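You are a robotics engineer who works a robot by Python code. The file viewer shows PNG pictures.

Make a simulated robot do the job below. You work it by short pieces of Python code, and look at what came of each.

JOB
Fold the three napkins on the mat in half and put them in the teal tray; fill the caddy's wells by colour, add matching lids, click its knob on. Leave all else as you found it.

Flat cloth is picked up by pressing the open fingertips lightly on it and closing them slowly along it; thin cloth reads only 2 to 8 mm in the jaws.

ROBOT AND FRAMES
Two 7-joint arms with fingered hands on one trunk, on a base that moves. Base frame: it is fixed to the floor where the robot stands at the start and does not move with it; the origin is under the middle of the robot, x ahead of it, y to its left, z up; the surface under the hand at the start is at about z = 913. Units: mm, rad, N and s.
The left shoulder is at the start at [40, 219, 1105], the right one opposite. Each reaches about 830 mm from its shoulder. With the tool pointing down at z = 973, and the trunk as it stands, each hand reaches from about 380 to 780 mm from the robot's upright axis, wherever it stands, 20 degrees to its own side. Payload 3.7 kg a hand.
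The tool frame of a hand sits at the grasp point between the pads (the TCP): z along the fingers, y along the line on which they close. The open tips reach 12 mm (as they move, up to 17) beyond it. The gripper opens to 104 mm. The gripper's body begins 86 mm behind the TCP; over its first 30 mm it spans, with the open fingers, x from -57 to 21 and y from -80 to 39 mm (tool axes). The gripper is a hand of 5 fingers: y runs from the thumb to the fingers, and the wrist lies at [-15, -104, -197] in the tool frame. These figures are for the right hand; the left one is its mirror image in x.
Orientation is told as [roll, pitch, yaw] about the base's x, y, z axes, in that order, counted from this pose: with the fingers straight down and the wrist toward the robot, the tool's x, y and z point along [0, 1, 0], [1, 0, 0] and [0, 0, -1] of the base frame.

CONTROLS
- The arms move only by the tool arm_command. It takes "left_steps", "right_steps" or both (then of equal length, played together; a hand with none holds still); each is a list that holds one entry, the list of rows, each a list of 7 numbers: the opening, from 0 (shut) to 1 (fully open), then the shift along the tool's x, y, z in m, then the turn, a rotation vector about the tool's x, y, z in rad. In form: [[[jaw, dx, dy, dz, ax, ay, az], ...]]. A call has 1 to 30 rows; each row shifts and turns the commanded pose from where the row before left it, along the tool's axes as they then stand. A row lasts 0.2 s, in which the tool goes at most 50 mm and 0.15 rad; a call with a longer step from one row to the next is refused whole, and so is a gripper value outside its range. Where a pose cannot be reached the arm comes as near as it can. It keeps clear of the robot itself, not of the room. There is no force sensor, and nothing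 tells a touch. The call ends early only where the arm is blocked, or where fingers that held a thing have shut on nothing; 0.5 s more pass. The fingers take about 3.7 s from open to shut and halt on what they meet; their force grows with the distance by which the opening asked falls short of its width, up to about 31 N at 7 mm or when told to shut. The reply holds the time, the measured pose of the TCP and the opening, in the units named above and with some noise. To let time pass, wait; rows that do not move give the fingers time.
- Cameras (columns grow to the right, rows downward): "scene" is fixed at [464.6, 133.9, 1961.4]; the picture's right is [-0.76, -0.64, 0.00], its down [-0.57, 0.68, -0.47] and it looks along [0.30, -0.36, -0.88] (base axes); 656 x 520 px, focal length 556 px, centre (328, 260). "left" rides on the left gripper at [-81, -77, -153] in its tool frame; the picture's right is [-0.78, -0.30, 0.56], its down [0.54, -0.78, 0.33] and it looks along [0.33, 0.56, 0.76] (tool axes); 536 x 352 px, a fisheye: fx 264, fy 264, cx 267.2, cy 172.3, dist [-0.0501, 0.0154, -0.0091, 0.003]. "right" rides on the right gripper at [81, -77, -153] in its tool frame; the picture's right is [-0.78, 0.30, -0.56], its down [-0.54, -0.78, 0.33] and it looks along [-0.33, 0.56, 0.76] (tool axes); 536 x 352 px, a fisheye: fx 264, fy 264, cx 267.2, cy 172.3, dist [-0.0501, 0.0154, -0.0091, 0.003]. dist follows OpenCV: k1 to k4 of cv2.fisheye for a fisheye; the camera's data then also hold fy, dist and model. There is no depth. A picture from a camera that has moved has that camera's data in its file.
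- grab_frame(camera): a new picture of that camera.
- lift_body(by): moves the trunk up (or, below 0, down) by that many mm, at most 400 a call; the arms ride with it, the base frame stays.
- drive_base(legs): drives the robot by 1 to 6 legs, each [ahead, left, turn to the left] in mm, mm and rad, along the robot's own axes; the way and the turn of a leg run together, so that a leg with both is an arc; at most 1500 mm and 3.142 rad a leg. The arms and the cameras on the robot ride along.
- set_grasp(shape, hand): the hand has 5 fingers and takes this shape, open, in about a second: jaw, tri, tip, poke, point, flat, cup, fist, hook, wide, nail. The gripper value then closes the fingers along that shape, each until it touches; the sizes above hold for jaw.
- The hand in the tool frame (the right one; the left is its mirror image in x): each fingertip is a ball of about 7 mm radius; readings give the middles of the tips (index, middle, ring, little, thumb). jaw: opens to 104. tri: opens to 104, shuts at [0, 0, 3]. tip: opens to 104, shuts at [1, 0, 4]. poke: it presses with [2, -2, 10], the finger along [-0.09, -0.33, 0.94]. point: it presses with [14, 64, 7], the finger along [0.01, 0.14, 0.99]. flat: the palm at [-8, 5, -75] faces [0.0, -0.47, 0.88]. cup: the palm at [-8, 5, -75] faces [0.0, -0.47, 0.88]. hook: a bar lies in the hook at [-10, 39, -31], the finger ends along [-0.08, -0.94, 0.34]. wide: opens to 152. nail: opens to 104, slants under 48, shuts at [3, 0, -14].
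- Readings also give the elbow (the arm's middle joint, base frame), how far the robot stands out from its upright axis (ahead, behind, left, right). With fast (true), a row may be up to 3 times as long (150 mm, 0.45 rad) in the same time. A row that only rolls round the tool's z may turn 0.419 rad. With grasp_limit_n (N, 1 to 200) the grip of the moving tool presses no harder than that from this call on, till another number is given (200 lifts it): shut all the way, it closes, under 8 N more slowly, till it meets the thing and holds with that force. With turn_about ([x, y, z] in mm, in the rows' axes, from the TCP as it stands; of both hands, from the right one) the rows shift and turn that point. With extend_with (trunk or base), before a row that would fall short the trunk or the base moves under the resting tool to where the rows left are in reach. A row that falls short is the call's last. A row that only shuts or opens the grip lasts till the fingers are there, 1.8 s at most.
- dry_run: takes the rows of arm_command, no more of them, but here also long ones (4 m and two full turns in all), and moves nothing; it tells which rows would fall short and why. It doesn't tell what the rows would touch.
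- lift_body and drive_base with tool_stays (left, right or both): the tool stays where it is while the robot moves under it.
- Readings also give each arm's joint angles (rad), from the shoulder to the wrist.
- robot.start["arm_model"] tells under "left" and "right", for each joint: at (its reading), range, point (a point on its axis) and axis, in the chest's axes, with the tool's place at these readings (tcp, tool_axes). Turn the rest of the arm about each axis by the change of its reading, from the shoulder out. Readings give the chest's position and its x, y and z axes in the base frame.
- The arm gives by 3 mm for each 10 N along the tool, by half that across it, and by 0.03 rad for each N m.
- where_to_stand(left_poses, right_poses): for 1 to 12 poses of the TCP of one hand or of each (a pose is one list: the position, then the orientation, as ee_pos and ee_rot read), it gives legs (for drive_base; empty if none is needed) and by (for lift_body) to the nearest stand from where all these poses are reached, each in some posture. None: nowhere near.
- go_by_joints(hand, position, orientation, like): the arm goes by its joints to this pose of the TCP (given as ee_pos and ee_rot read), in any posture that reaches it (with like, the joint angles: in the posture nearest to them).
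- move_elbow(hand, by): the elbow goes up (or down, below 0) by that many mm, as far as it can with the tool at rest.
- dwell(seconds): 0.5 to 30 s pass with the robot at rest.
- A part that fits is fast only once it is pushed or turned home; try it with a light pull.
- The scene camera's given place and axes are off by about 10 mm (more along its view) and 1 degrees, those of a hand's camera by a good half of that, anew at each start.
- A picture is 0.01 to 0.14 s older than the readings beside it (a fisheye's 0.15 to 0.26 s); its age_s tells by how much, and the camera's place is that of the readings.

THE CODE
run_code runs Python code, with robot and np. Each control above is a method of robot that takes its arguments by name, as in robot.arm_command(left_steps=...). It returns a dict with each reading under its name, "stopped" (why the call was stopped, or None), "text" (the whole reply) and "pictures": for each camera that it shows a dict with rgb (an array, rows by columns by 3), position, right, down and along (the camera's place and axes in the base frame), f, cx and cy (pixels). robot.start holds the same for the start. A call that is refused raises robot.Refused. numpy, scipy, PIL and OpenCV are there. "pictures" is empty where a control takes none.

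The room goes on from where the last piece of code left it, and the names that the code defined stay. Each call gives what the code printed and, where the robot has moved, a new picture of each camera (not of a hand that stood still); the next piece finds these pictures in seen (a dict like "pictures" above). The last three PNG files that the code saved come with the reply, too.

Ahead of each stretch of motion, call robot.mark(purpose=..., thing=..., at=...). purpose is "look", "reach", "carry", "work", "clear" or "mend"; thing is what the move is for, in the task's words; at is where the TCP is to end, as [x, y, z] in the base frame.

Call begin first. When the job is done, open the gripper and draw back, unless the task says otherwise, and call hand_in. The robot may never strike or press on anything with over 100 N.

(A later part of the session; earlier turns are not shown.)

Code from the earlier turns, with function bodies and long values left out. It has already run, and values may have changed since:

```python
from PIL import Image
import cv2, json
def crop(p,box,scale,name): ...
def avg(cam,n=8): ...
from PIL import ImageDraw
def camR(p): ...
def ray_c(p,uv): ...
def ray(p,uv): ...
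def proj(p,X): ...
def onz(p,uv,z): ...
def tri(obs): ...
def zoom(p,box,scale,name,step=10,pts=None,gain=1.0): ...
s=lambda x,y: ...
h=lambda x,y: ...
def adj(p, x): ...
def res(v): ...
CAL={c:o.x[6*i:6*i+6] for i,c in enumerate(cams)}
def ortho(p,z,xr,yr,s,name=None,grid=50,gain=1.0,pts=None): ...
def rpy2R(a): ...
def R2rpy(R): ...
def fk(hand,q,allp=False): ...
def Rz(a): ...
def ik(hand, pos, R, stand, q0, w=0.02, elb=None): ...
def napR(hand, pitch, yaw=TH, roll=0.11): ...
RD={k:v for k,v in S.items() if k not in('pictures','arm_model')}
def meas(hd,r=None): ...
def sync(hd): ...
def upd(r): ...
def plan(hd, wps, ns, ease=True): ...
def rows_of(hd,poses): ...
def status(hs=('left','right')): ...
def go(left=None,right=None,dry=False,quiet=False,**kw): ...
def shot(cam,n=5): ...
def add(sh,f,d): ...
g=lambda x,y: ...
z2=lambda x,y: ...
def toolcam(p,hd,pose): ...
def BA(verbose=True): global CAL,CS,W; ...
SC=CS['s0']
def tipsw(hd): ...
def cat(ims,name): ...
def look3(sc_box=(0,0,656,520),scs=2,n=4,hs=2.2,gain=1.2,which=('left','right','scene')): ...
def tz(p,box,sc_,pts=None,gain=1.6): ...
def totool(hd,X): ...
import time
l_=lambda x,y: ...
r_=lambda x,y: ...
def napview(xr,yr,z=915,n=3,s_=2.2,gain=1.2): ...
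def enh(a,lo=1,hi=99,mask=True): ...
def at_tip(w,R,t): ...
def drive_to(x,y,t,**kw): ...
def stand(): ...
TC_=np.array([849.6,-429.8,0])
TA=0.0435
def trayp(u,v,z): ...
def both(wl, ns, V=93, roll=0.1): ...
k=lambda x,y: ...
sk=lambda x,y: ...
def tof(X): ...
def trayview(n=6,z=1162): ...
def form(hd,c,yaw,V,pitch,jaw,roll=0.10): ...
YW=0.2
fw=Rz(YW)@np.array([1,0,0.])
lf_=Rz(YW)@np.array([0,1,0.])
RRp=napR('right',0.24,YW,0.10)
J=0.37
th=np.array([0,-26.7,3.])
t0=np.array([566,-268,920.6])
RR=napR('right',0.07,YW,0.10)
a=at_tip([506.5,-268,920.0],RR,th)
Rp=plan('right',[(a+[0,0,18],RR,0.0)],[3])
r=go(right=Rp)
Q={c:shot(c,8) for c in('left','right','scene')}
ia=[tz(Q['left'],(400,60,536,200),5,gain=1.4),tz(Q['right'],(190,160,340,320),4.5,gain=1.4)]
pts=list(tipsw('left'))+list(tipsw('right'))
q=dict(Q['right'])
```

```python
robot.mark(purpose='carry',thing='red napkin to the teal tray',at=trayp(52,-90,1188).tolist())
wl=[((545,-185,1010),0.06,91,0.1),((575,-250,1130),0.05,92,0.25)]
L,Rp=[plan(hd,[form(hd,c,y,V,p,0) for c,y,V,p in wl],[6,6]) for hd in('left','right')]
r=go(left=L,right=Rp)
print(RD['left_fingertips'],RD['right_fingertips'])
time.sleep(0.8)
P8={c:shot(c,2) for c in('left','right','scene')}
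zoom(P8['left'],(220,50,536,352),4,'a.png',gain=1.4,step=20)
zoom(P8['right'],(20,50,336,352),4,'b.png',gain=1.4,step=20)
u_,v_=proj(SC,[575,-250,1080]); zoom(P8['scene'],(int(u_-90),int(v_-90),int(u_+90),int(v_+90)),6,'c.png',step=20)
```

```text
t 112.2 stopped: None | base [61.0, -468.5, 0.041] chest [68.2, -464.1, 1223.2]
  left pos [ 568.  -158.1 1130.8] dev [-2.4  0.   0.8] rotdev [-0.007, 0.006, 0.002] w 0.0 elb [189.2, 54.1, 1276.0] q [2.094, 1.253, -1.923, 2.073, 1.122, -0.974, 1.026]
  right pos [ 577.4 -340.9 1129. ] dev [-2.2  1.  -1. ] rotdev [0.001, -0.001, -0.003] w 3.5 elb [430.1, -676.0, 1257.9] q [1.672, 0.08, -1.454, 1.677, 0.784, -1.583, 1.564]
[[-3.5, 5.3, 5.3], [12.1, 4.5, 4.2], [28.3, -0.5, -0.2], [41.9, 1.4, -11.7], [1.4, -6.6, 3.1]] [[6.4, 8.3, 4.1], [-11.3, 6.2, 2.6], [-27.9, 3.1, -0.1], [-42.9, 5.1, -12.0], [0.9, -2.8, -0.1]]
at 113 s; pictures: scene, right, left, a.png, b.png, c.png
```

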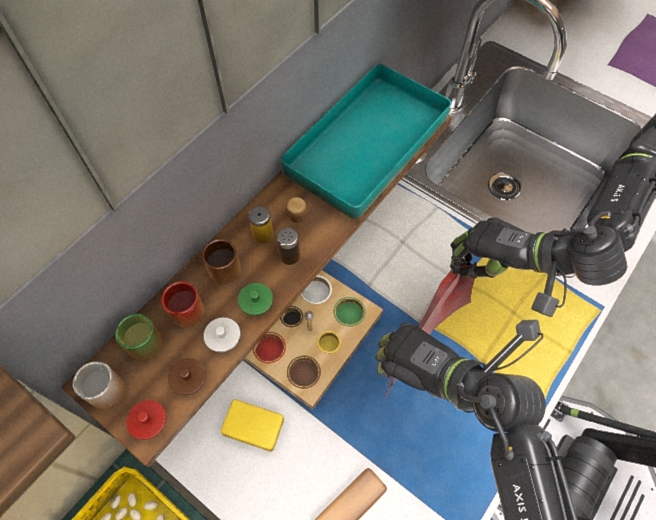

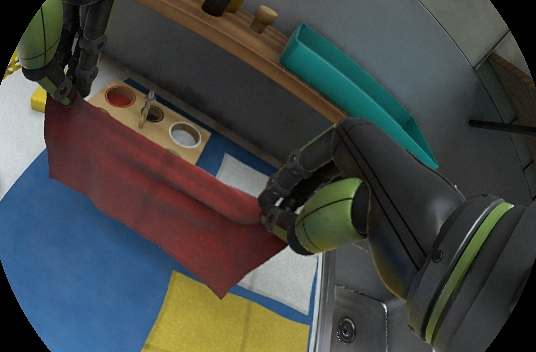

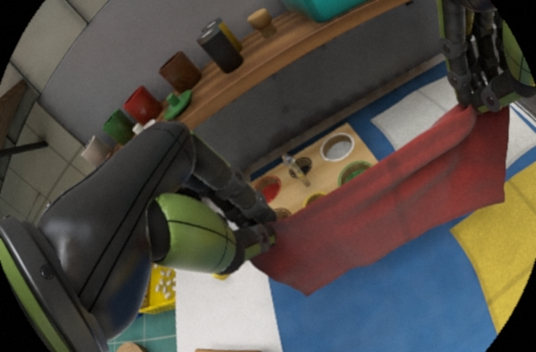

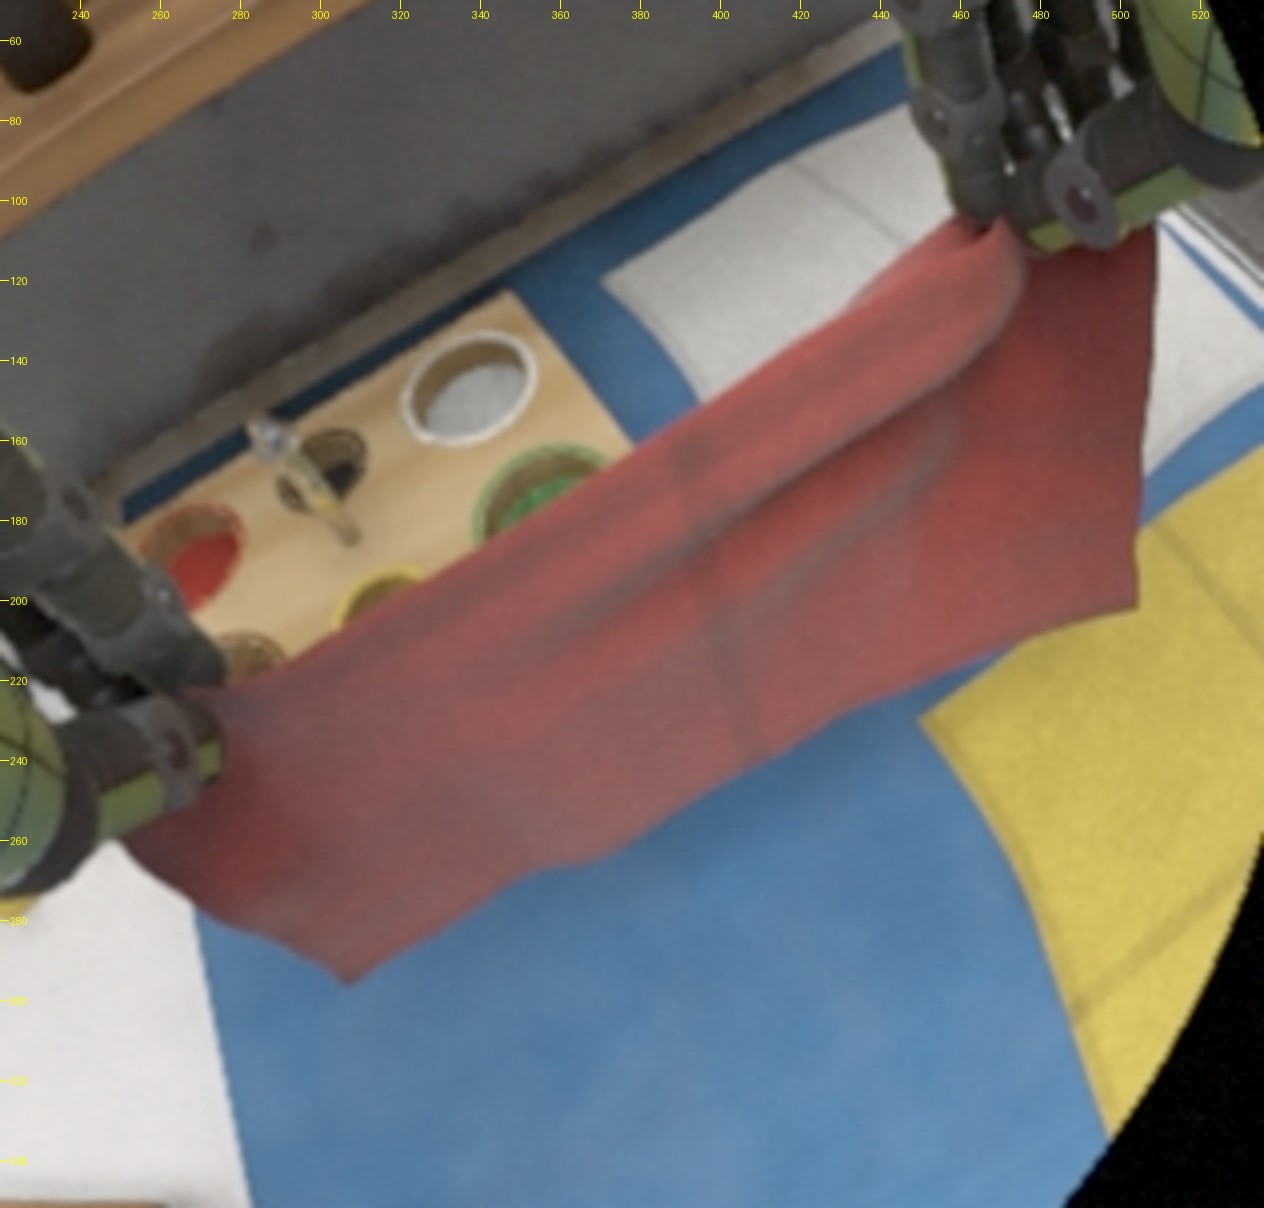

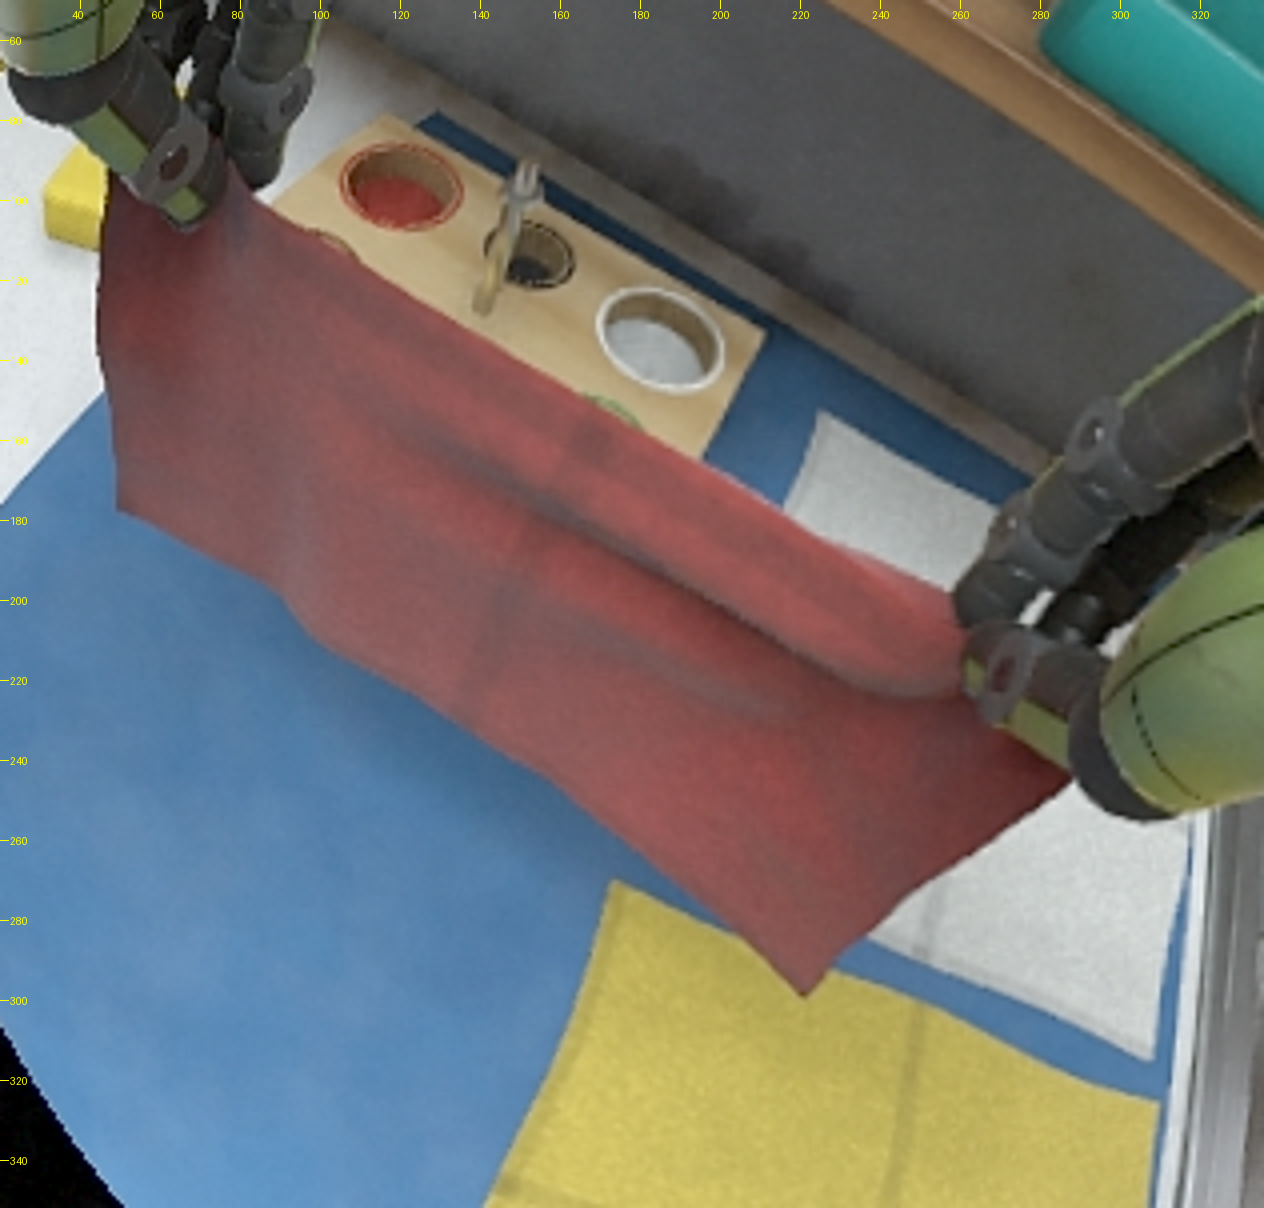

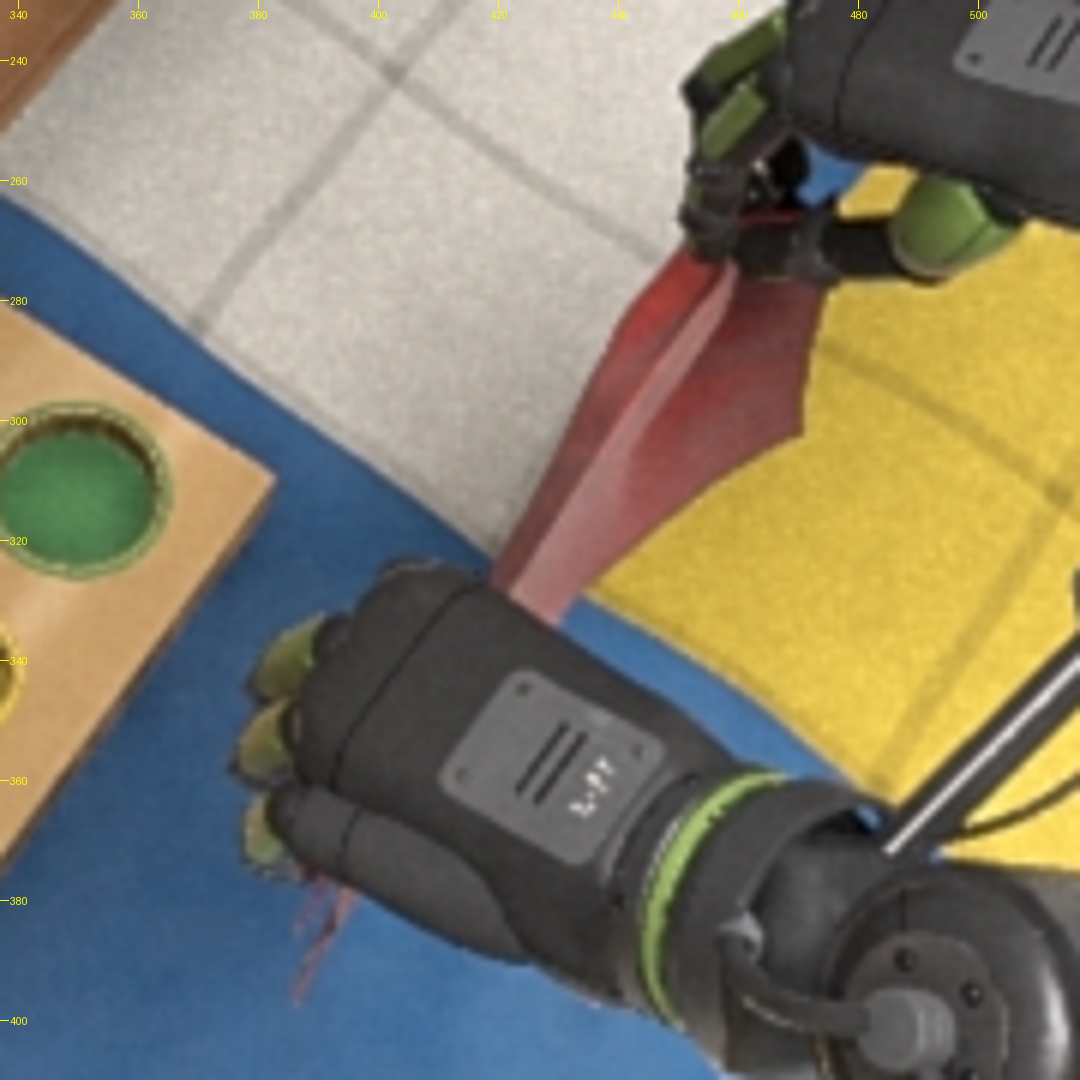

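```python
wl=[(trayp(-170,40,1245),TA,92,0.38),(trayp(-80,3,1255),TA,92,0.45),(trayp(0,0,1222),TA,92,0.6),(trayp(50,0,1203),TA,92,0.7),(trayp(54,0,1186),TA,90,0.7)]
L,Rp=[plan(hd,[form(hd,c,y,V,p,0) for c,y,V,p in wl],[7,4,5,5,2]) for hd in('left','right')]
go(left=L,right=Rp,dry=True)
r=go(left=L,right=Rp)
Q=trayview()
```

```text
left 23 rows, max step 41.0 0.033
right 23 rows, max step 40.9 0.033
every row is in reach
left fingertips at the last pose, as now bent (base frame): [[904.0, -341.0, 1186.0], [903.0, -325.0, 1185.0], [898.0, -309.0, 1184.0], [892.0, -293.0, 1193.0], [894.0, -337.0, 1179.0]]
right fingertips at the last pose, as now bent (base frame): [[913.0, -511.0, 1187.0], [913.0, -528.0, 1185.0], [911.0, -546.0, 1184.0], [906.0, -562.0, 1194.0], [903.0, -517.0, 1183.0]]
t 118.2 stopped: None | base [61.0, -468.5, 0.041] chest [70.9, -465.7, 1223.8]
  left pos [ 899.7 -337.9 1186.7] dev [ 0.1 -0.4  0.7] rotdev [-0.003, 0.005, -0.003] w 0.0 elb [409.9, -216.0, 1265.0] q [1.712, 0.113, -1.787, 0.567, 0.841, -0.424, 1.093]
  right pos [ 907.8 -519.2 1184.3] dev [ 0.3 -1.8 -1.7] rotdev [0.001, 0.0, -0.003] w 1.0 elb [432.0, -681.2, 1235.0] q [1.59, 0.094, -1.351, 0.548, 0.588, -0.501, 0.899]
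at 118 s; pictures: scene, right, left, a.png, b.png, c.png
```

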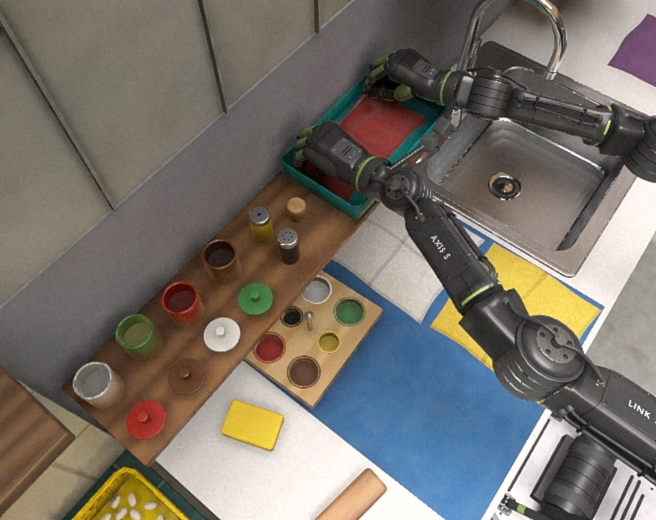

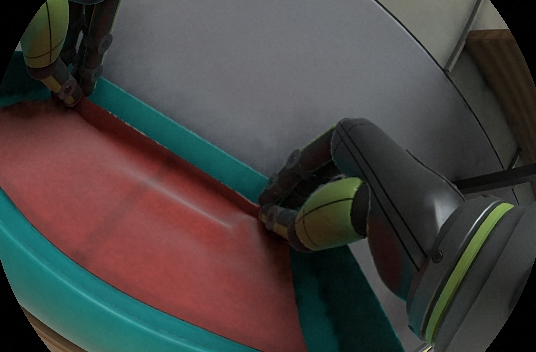

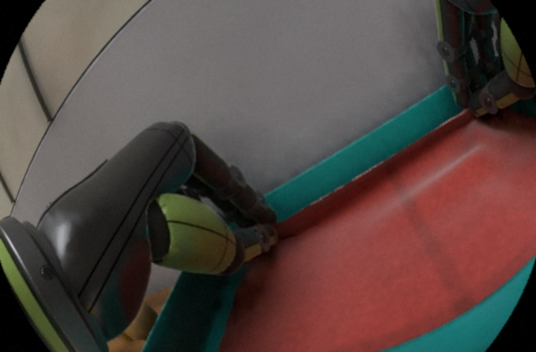

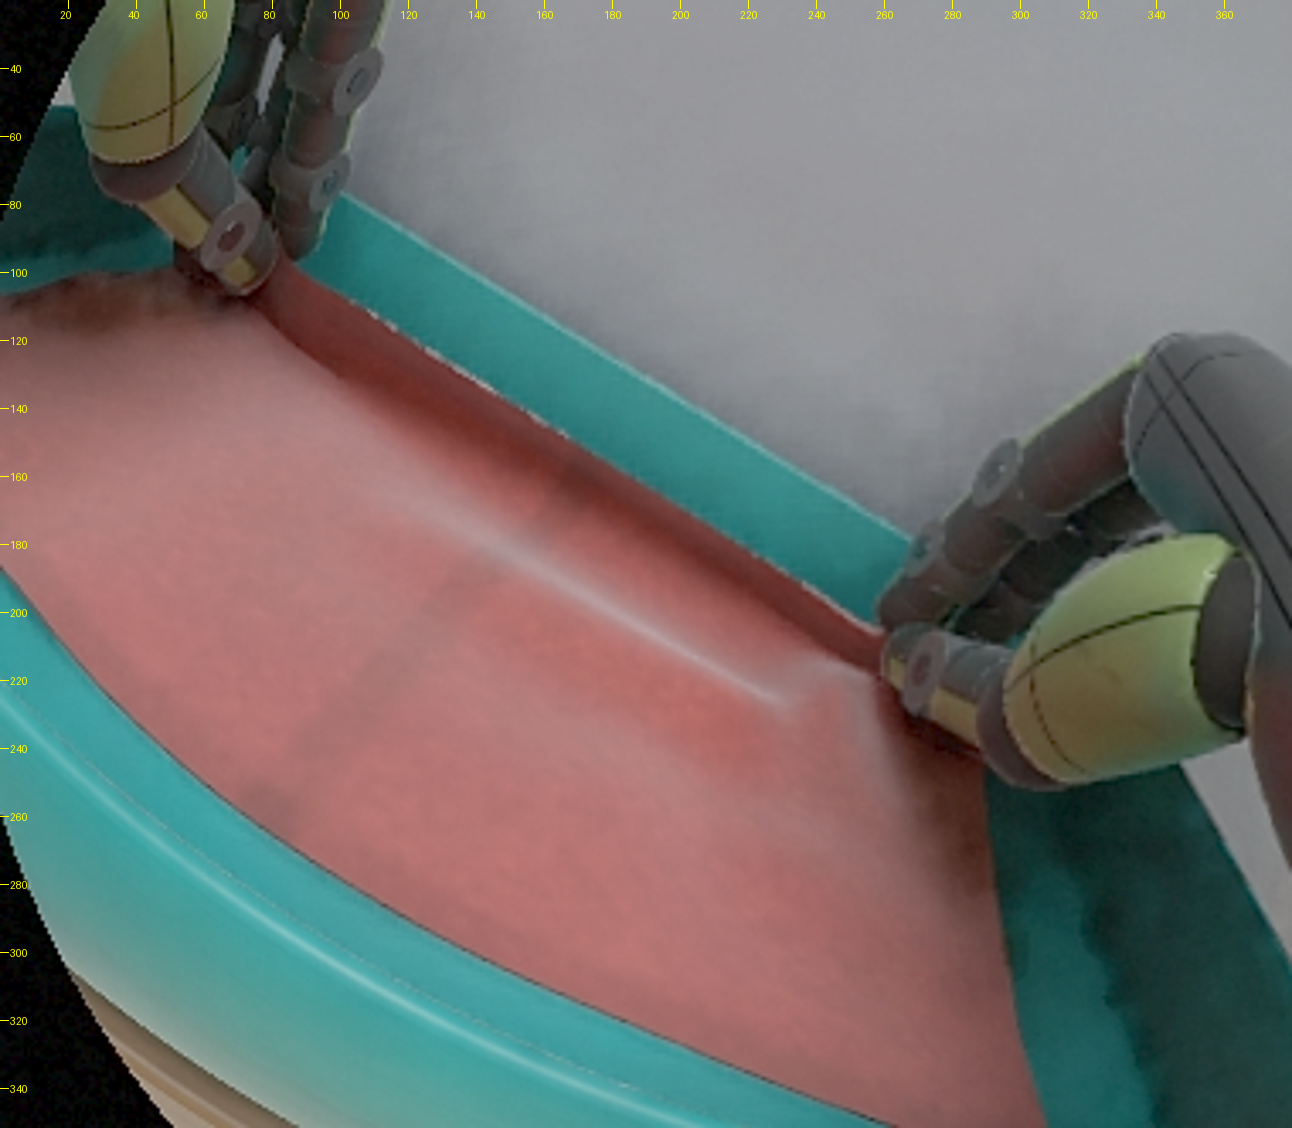

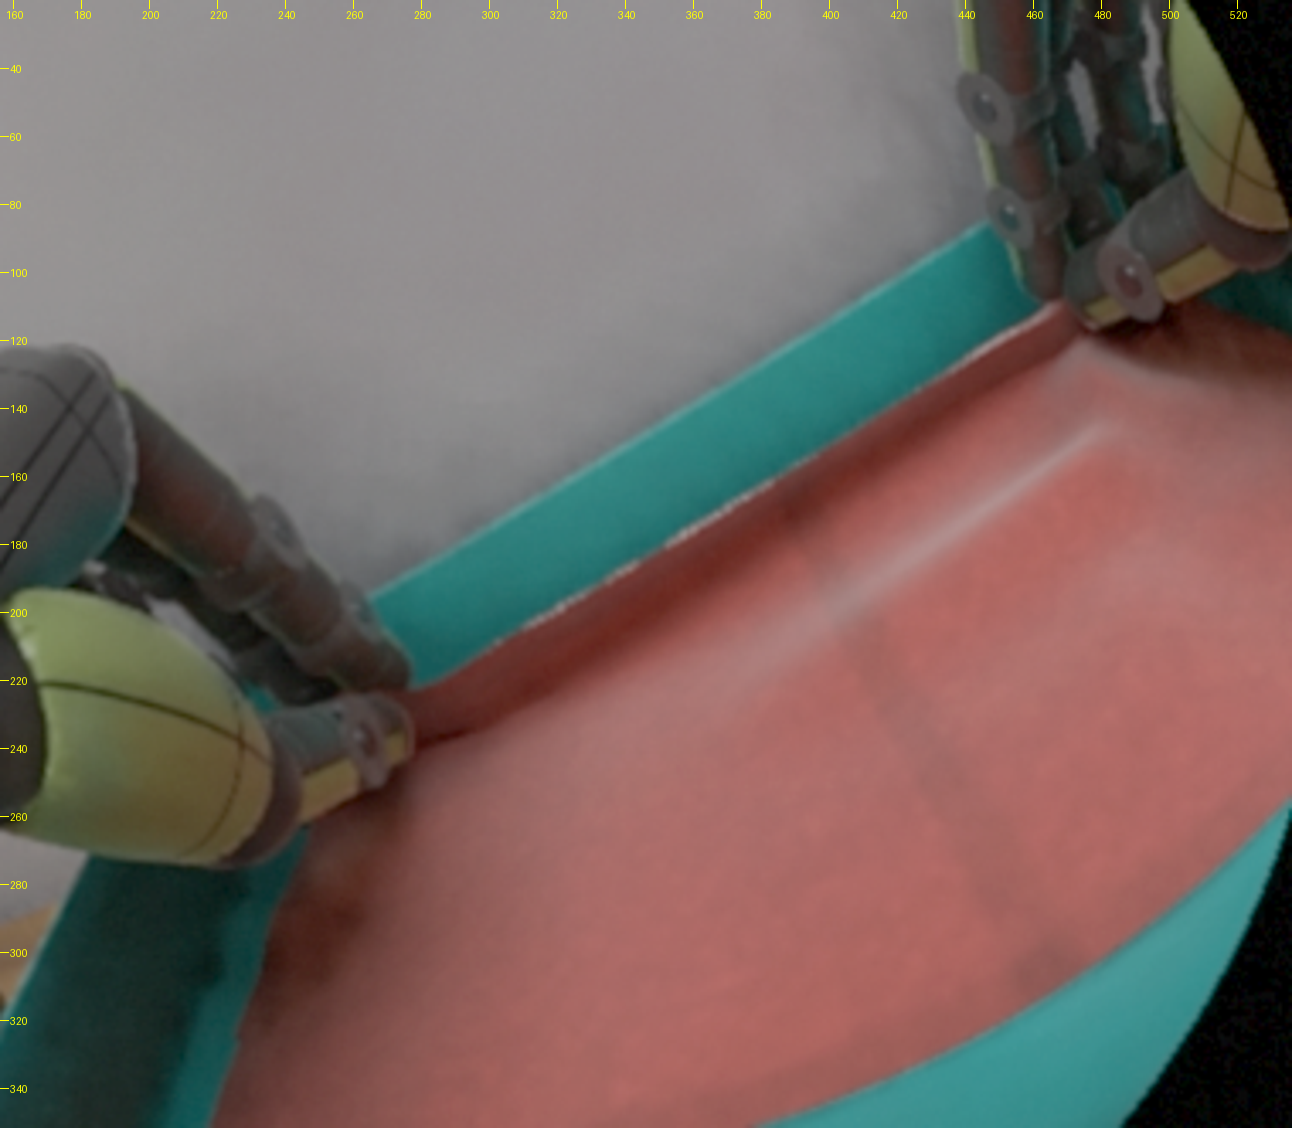

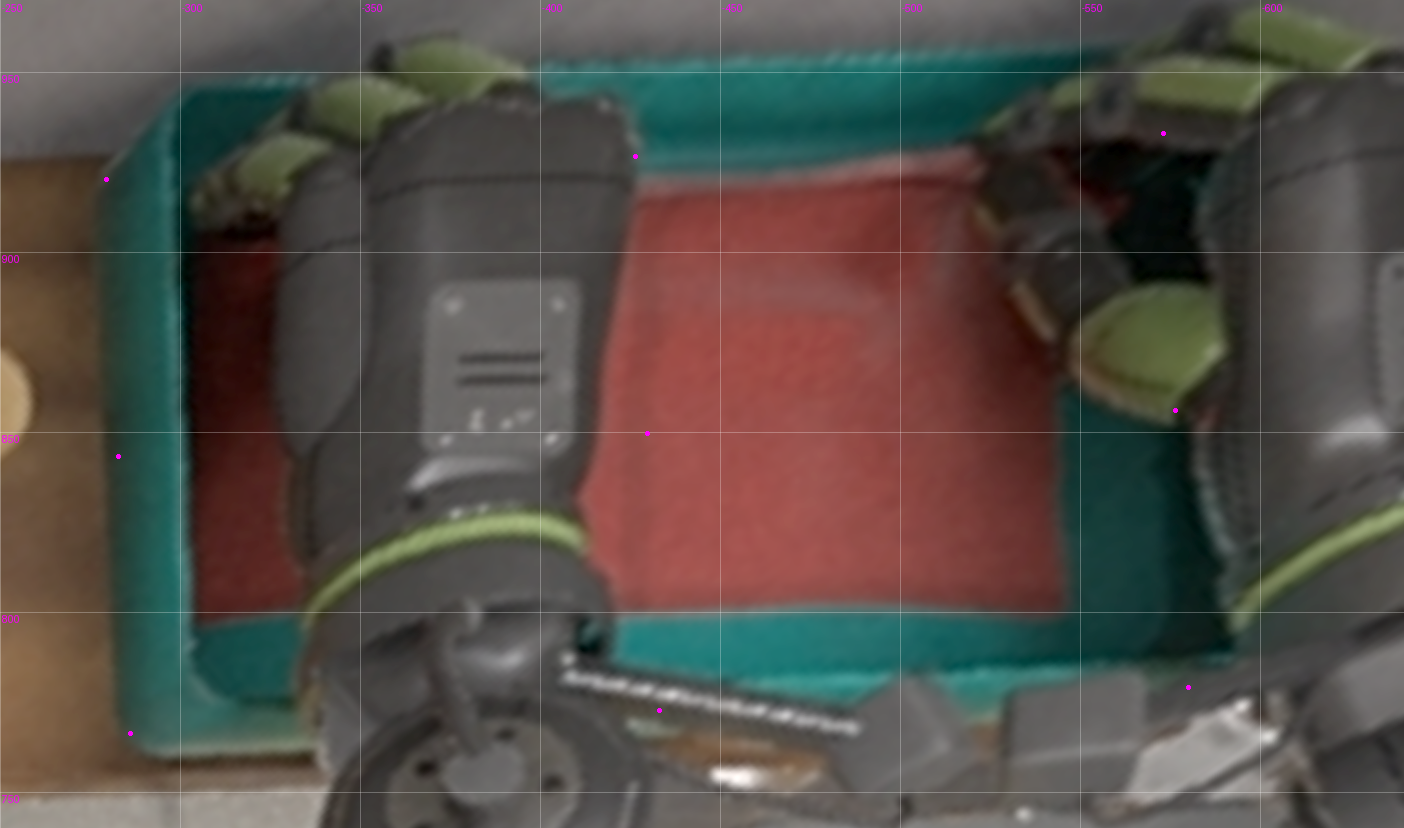

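```python
print('notch',tof(onz(Q['left'],(225.4,326),1160)))
robot.mark(purpose='clear',thing='red napkin',at=trayp(-80,-100,1260).tolist())
wl=[(trayp(52,0,1186),TA,90,0.7,0.13),(trayp(52,0,1187),TA,90,0.7,0.14),(trayp(52,0,1218),TA,91,0.7,0.16),(trayp(-70,0,1255),TA,105,0.45,0.4)]
L,Rp=[plan(hd,[form(hd,c,y,V,p,j) for c,y,V,p,j in wl],[2,2,4,5]) for hd in('left','right')]
r=go(left=L,right=Rp)
if r['stopped']: sync('right'); sync('left')
Q=trayview()
```

```text
notch [  -1.2  130.5 1160. ]
t 122.1 stopped: None | base [61.0, -468.5, 0.041] chest [69.7, -466.1, 1224.5]
  left pos [ 772.7 -327.7 1255. ] dev [-2.4  0.2 -0. ] rotdev [-0.005, 0.002, -0.006] w 42.1 elb [359.1, -119.0, 1350.9] q [2.026, 0.435, -1.81, 1.237, 1.147, -0.869, 1.065]
  right pos [ 782.1 -538.3 1253.6] dev [-2.1 -0.6 -1.4] rotdev [-0.004, -0.002, -0.001] w 38.2 elb [410.0, -781.0, 1287.1] q [1.763, 0.414, -1.347, 1.229, 0.876, -1.093, 0.916]
at 122 s; pictures: scene, right, left, a.png, b.png, c.png
```

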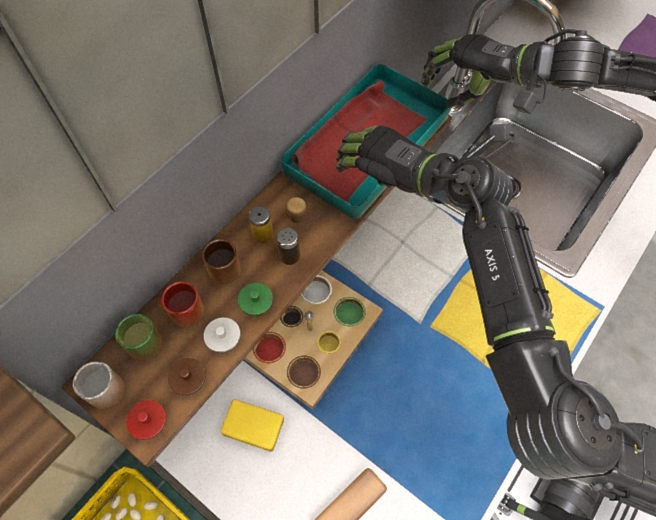

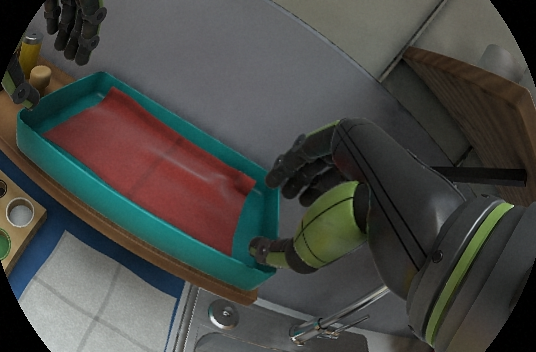

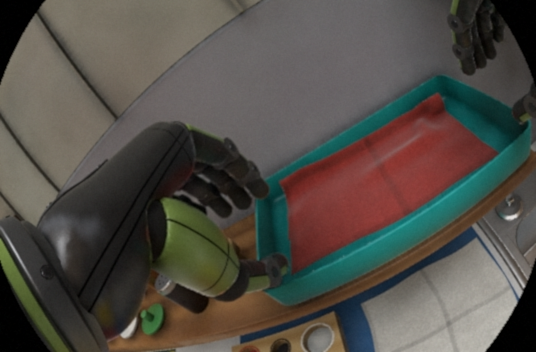

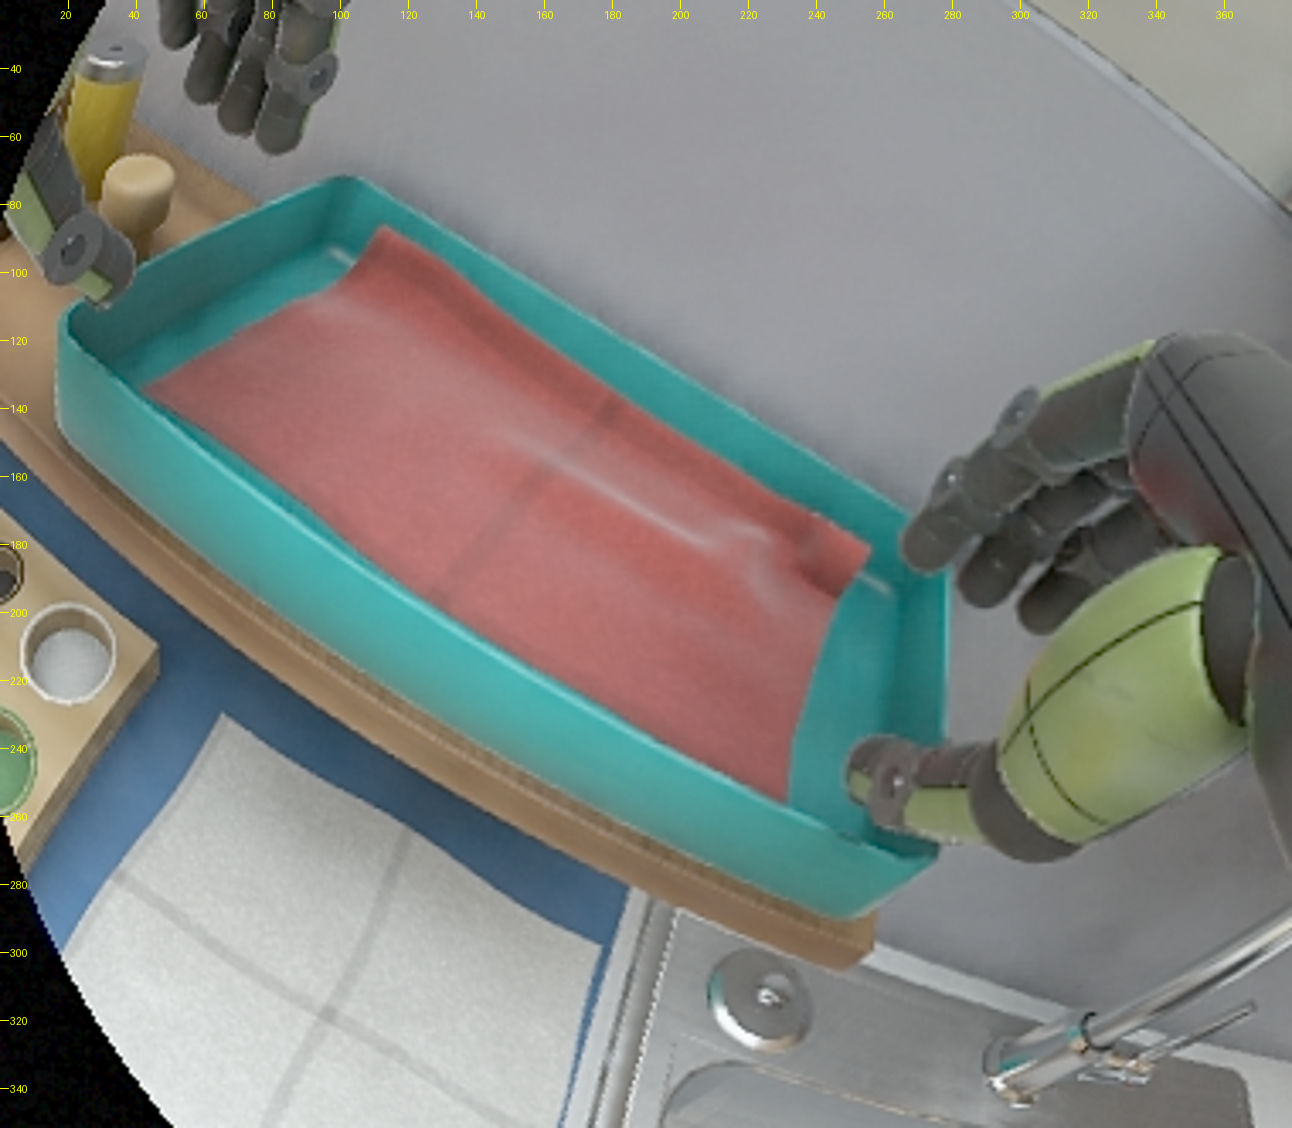

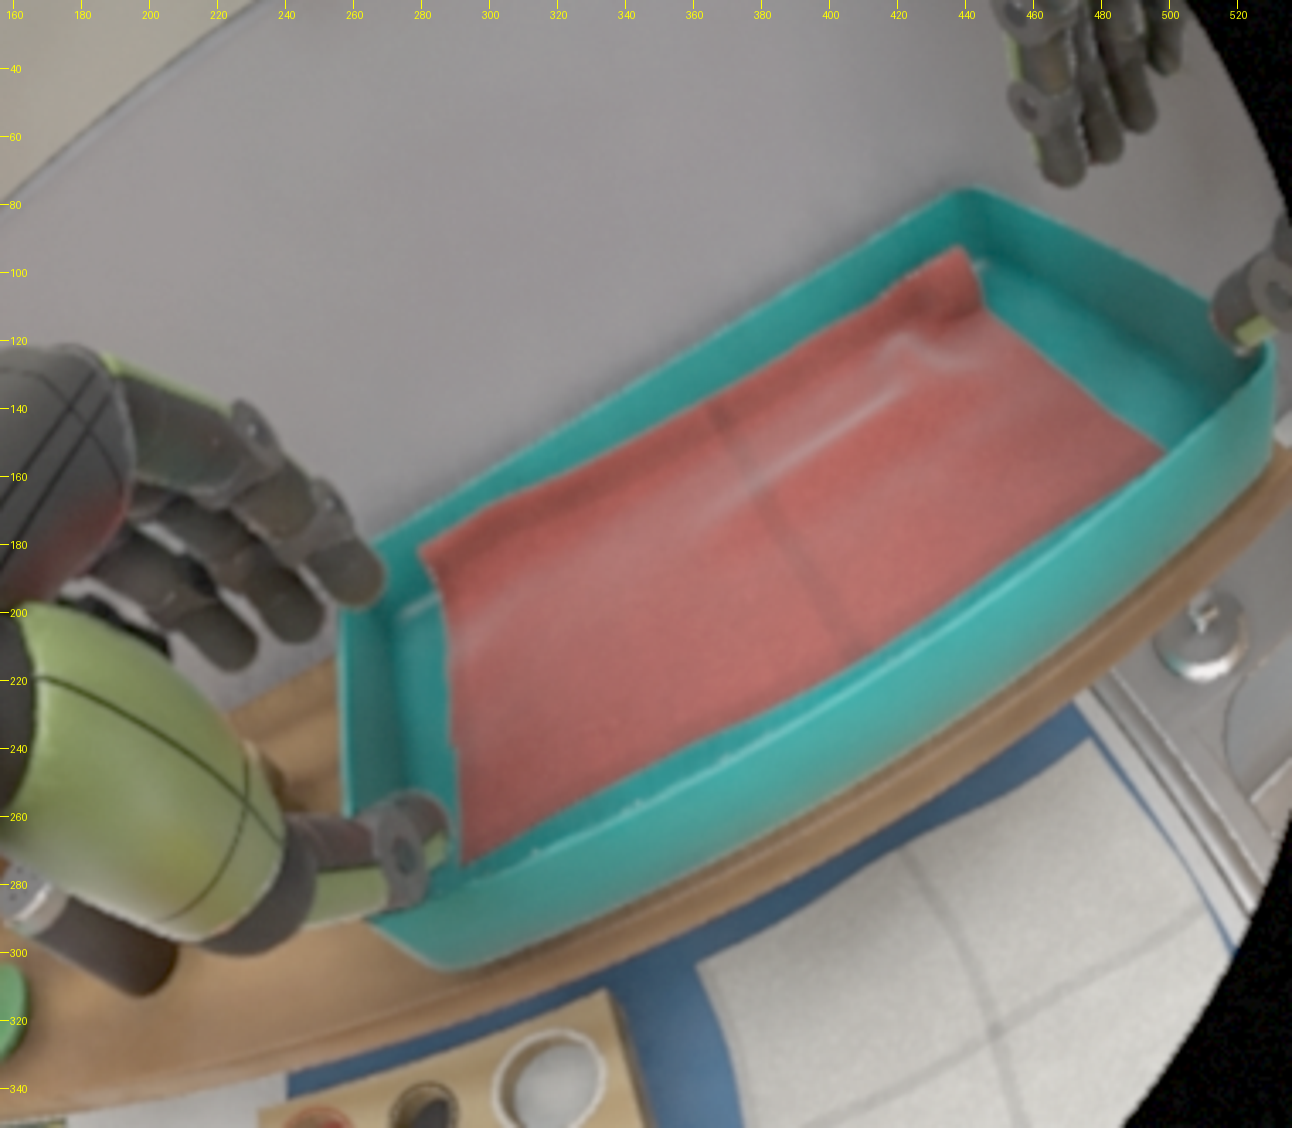

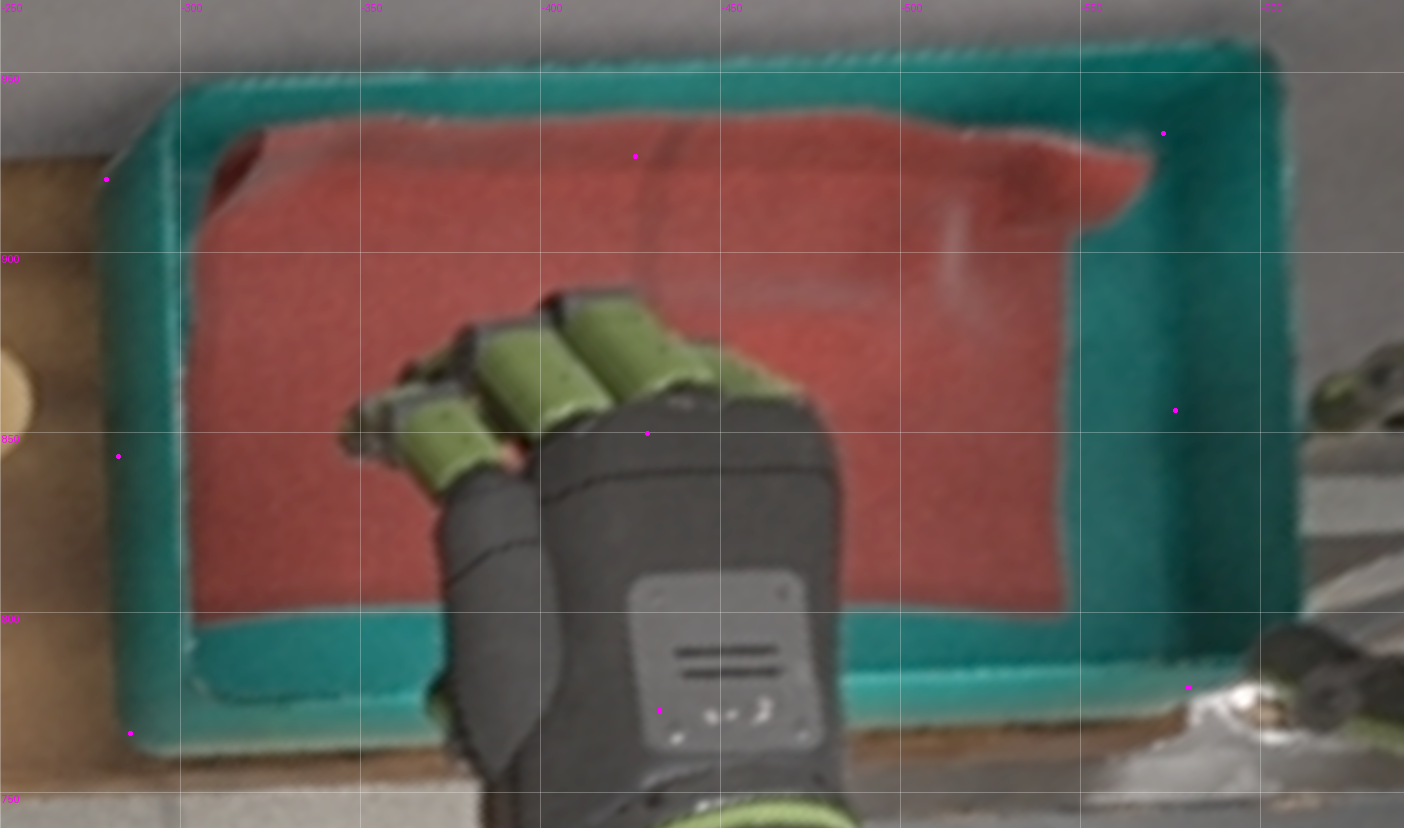

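```python
def avgf(cam,n):
    ps=[robot.grab_frame(camera=cam)['pictures'][cam] for i in range(n)]
    p=dict(ps[-1]); p['f32']=np.mean([q['rgb'].astype(np.float32) for q in ps],0); p['rgb']=p['f32'].round().astype(np.uint8); p['cam']=cam
    q=adj(p,CAL[cam]); q['raw']=p; q['tcp']={hd:meas(hd) for hd in('left','right')}; return q
def tray_ortho(p,z,s=4,key='f32'):
    us=90-(np.arange(180*s)+.5)/s; vs=160-(np.arange(320*s)+.5)/s
    U,V=np.meshgrid(us,vs,indexing='ij'); G=np.stack([U,V,np.full_like(U,z)],-1)@Rz(TA).T+TC_
    uv=(proj(p,G)-0.5).astype(np.float32); return cv2.remap(p[key],uv[...,0],uv[...,1],cv2.INTER_CUBIC)
def tray_hp(p,z,name,k=14,s=4):
    a=tray_ortho(p,z,s); g_=np.log(a.sum(-1)+5); g_=cv2.GaussianBlur(g_,(0,0),5); hp=g_-cv2.GaussianBlur(g_,(0,0),30)
    im=Image.fromarray(np.clip(128+hp*255*k,0,255).astype(np.uint8)).convert('RGB'); d=ImageDraw.Draw(im)
    for u in range(-80,81,20): d.text((2,(90-u)*s-5),str(u),fill=(255,0,0)); d.line([22,(90-u)*s,34,(90-u)*s],fill=(255,0,0))
    for v in range(-140,141,20): d.text(((160-v)*s-8,2),str(v),fill=(255,0,0))
    im.save(name)
T1={c:avgf(c,30) for c in('left','right')}
tray_hp(T1['left'],1161,'a.png'); tray_hp(T1['right'],1161,'b.png')
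cat([tz(T1['left'],(265,170,330,285),8,gain=1.8),tz(T1['right'],(205,160,275,275),8,gain=1.8)],'c.png')
Image.open('a.png').save('d.png');Image.open('b.png').save('e.png');Image.open('c.png').save('f.png')
```

```text
code61:11: RuntimeWarning: invalid value encountered in log
  a=tray_ortho(p,z,s); g_=np.log(a.sum(-1)+5); g_=cv2.GaussianBlur(g_,(0,0),5); hp=g_-cv2.GaussianBlur(g_,(0,0),30)
code61:12: RuntimeWarning: invalid value encountered in cast
  im=Image.fromarray(np.clip(128+hp*255*k,0,255).astype(np.uint8)).convert('RGB'); d=ImageDraw.Draw(im)
at 122 s; pictures: d.png, e.png, f.png
```

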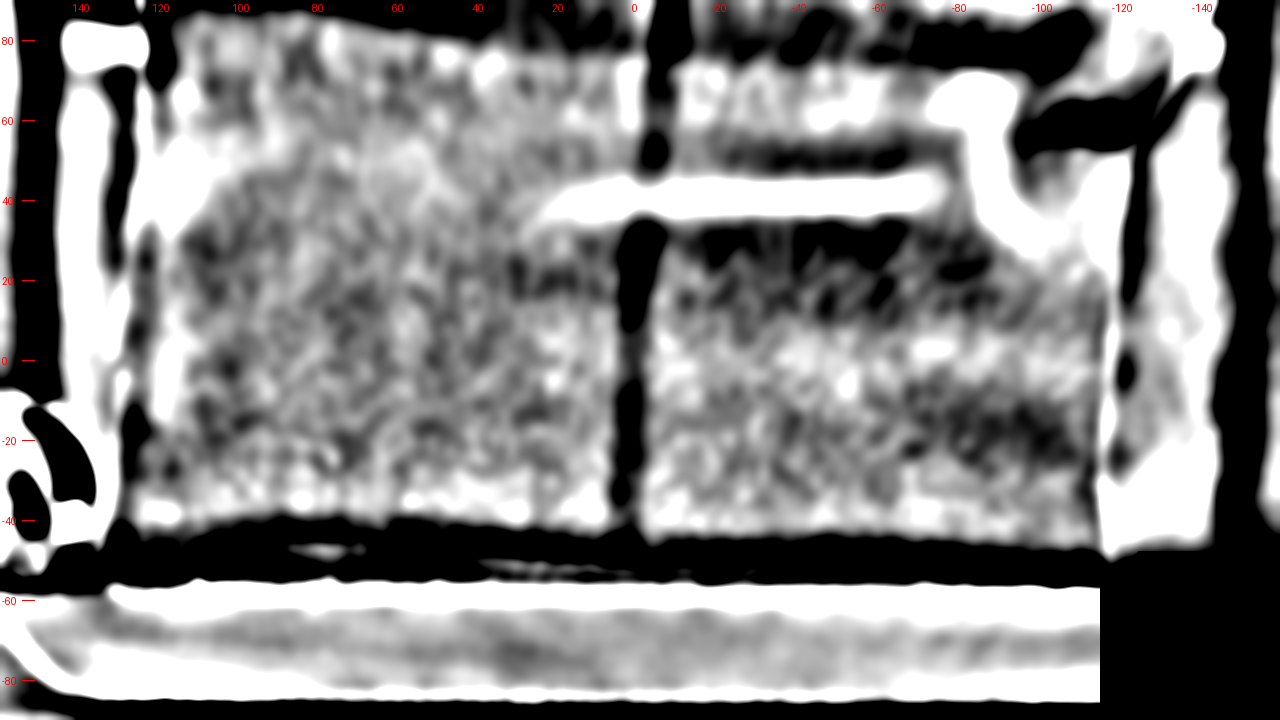

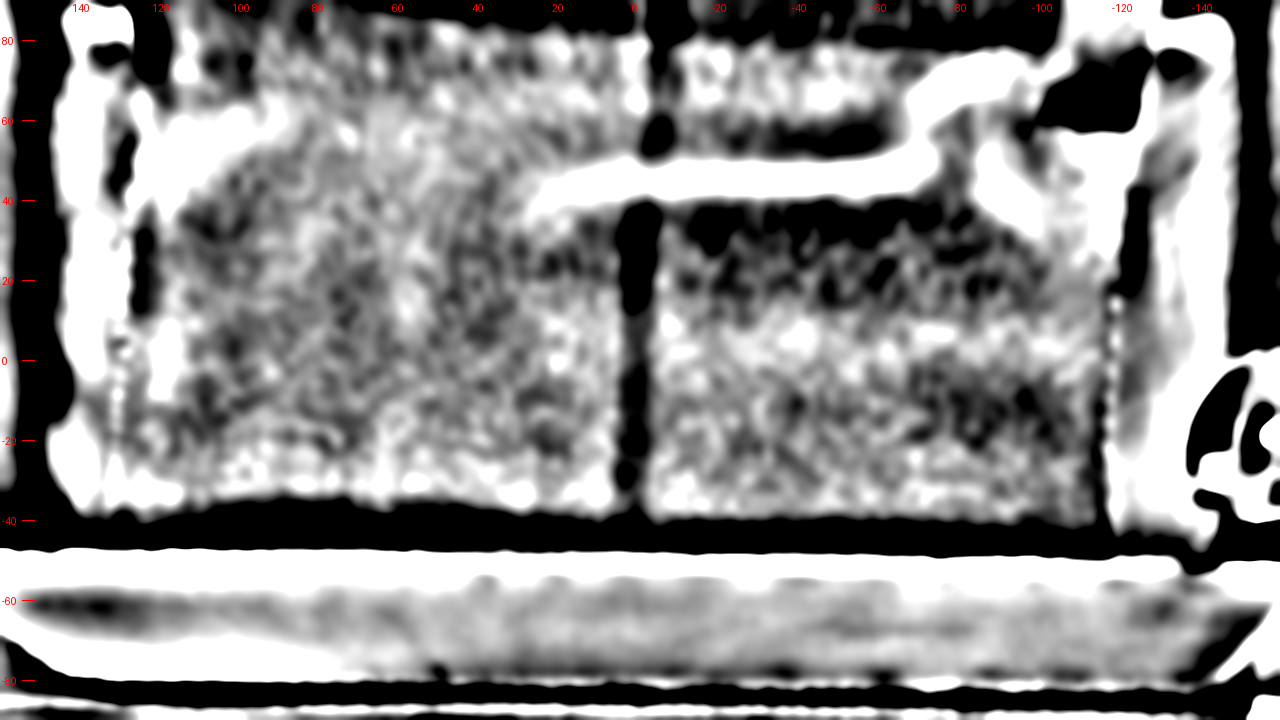

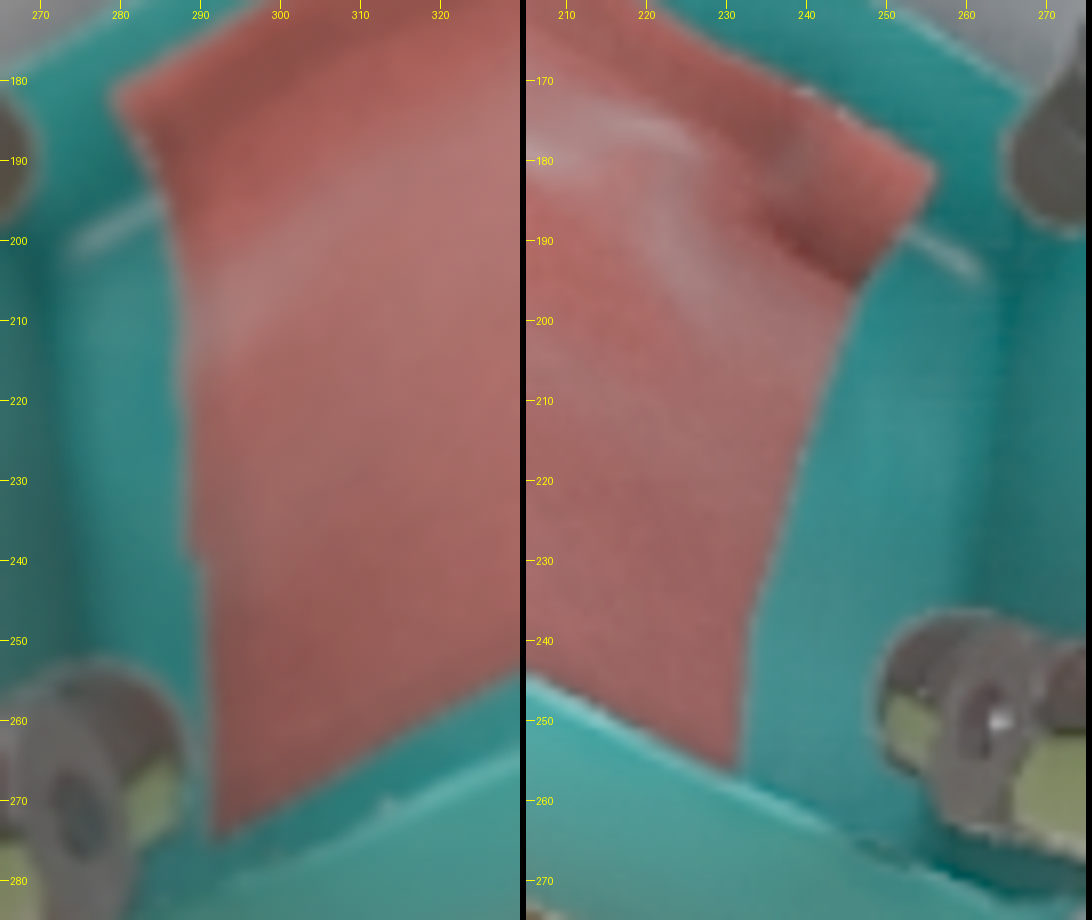

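```python
print('notch',tof(onz(T1['left'],(289,240),1160)),'NL',tof(onz(T1['left'],(292,275),1160)))
ortho_=[tof(onz(SC,proj(SC,[x,y,1162]),1160)) for x,y in((796,-304),(798,-546),(801,-430))]; print(ortho_)
robot.mark(purpose='mend',thing='red napkin: take its top edge to square the fold',at=trayp(-17,-89,1172).tolist())
J=0.36; th=np.array([0,-26.2,3.])
RL=napR('left',0.22,TA,0.10); RR=napR('right',0.22,TA,0.10)
aL=at_tip(trayp(-43,91,1164.0),RL,th); aR=at_tip(trayp(-43,-89,1165.0),RR,th); print(tof(aL),tof(aR))
L=plan('left',[(aL+[0,0,42],RL,J),(aL,RL,J)],[4,5]); Rp=plan('right',[(aR+[0,0,42],RR,J),(aR,RR,J)],[4,5])
go(left=L,right=Rp,dry=True)
```

```text
notch [  -0.5  130.9 1160. ] NL [ -49.  134. 1160.]
[array([ -47.3,  126.9, 1160. ]), array([ -55.9, -115.6, 1160. ]), array([ -47.8,    0.4, 1160. ])]
[ -18.1   91.3 1172.6] [ -18.1  -89.3 1173.6]
left 9 rows, max step 22.8 0.079
right 9 rows, max step 22.7 0.079
every row is in reach
left fingertips at the last pose, as now bent (base frame): [[853.0, -344.0, 1175.0], [853.0, -327.0, 1174.0], [852.0, -310.0, 1176.0], [851.0, -294.0, 1187.0], [798.0, -340.0, 1163.0]]
right fingertips at the last pose, as now bent (base frame): [[862.0, -513.0, 1174.0], [862.0, -530.0, 1173.0], [863.0, -547.0, 1176.0], [863.0, -562.0, 1186.0], [807.0, -522.0, 1163.0]]
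at 122 s; pictures: scene
```

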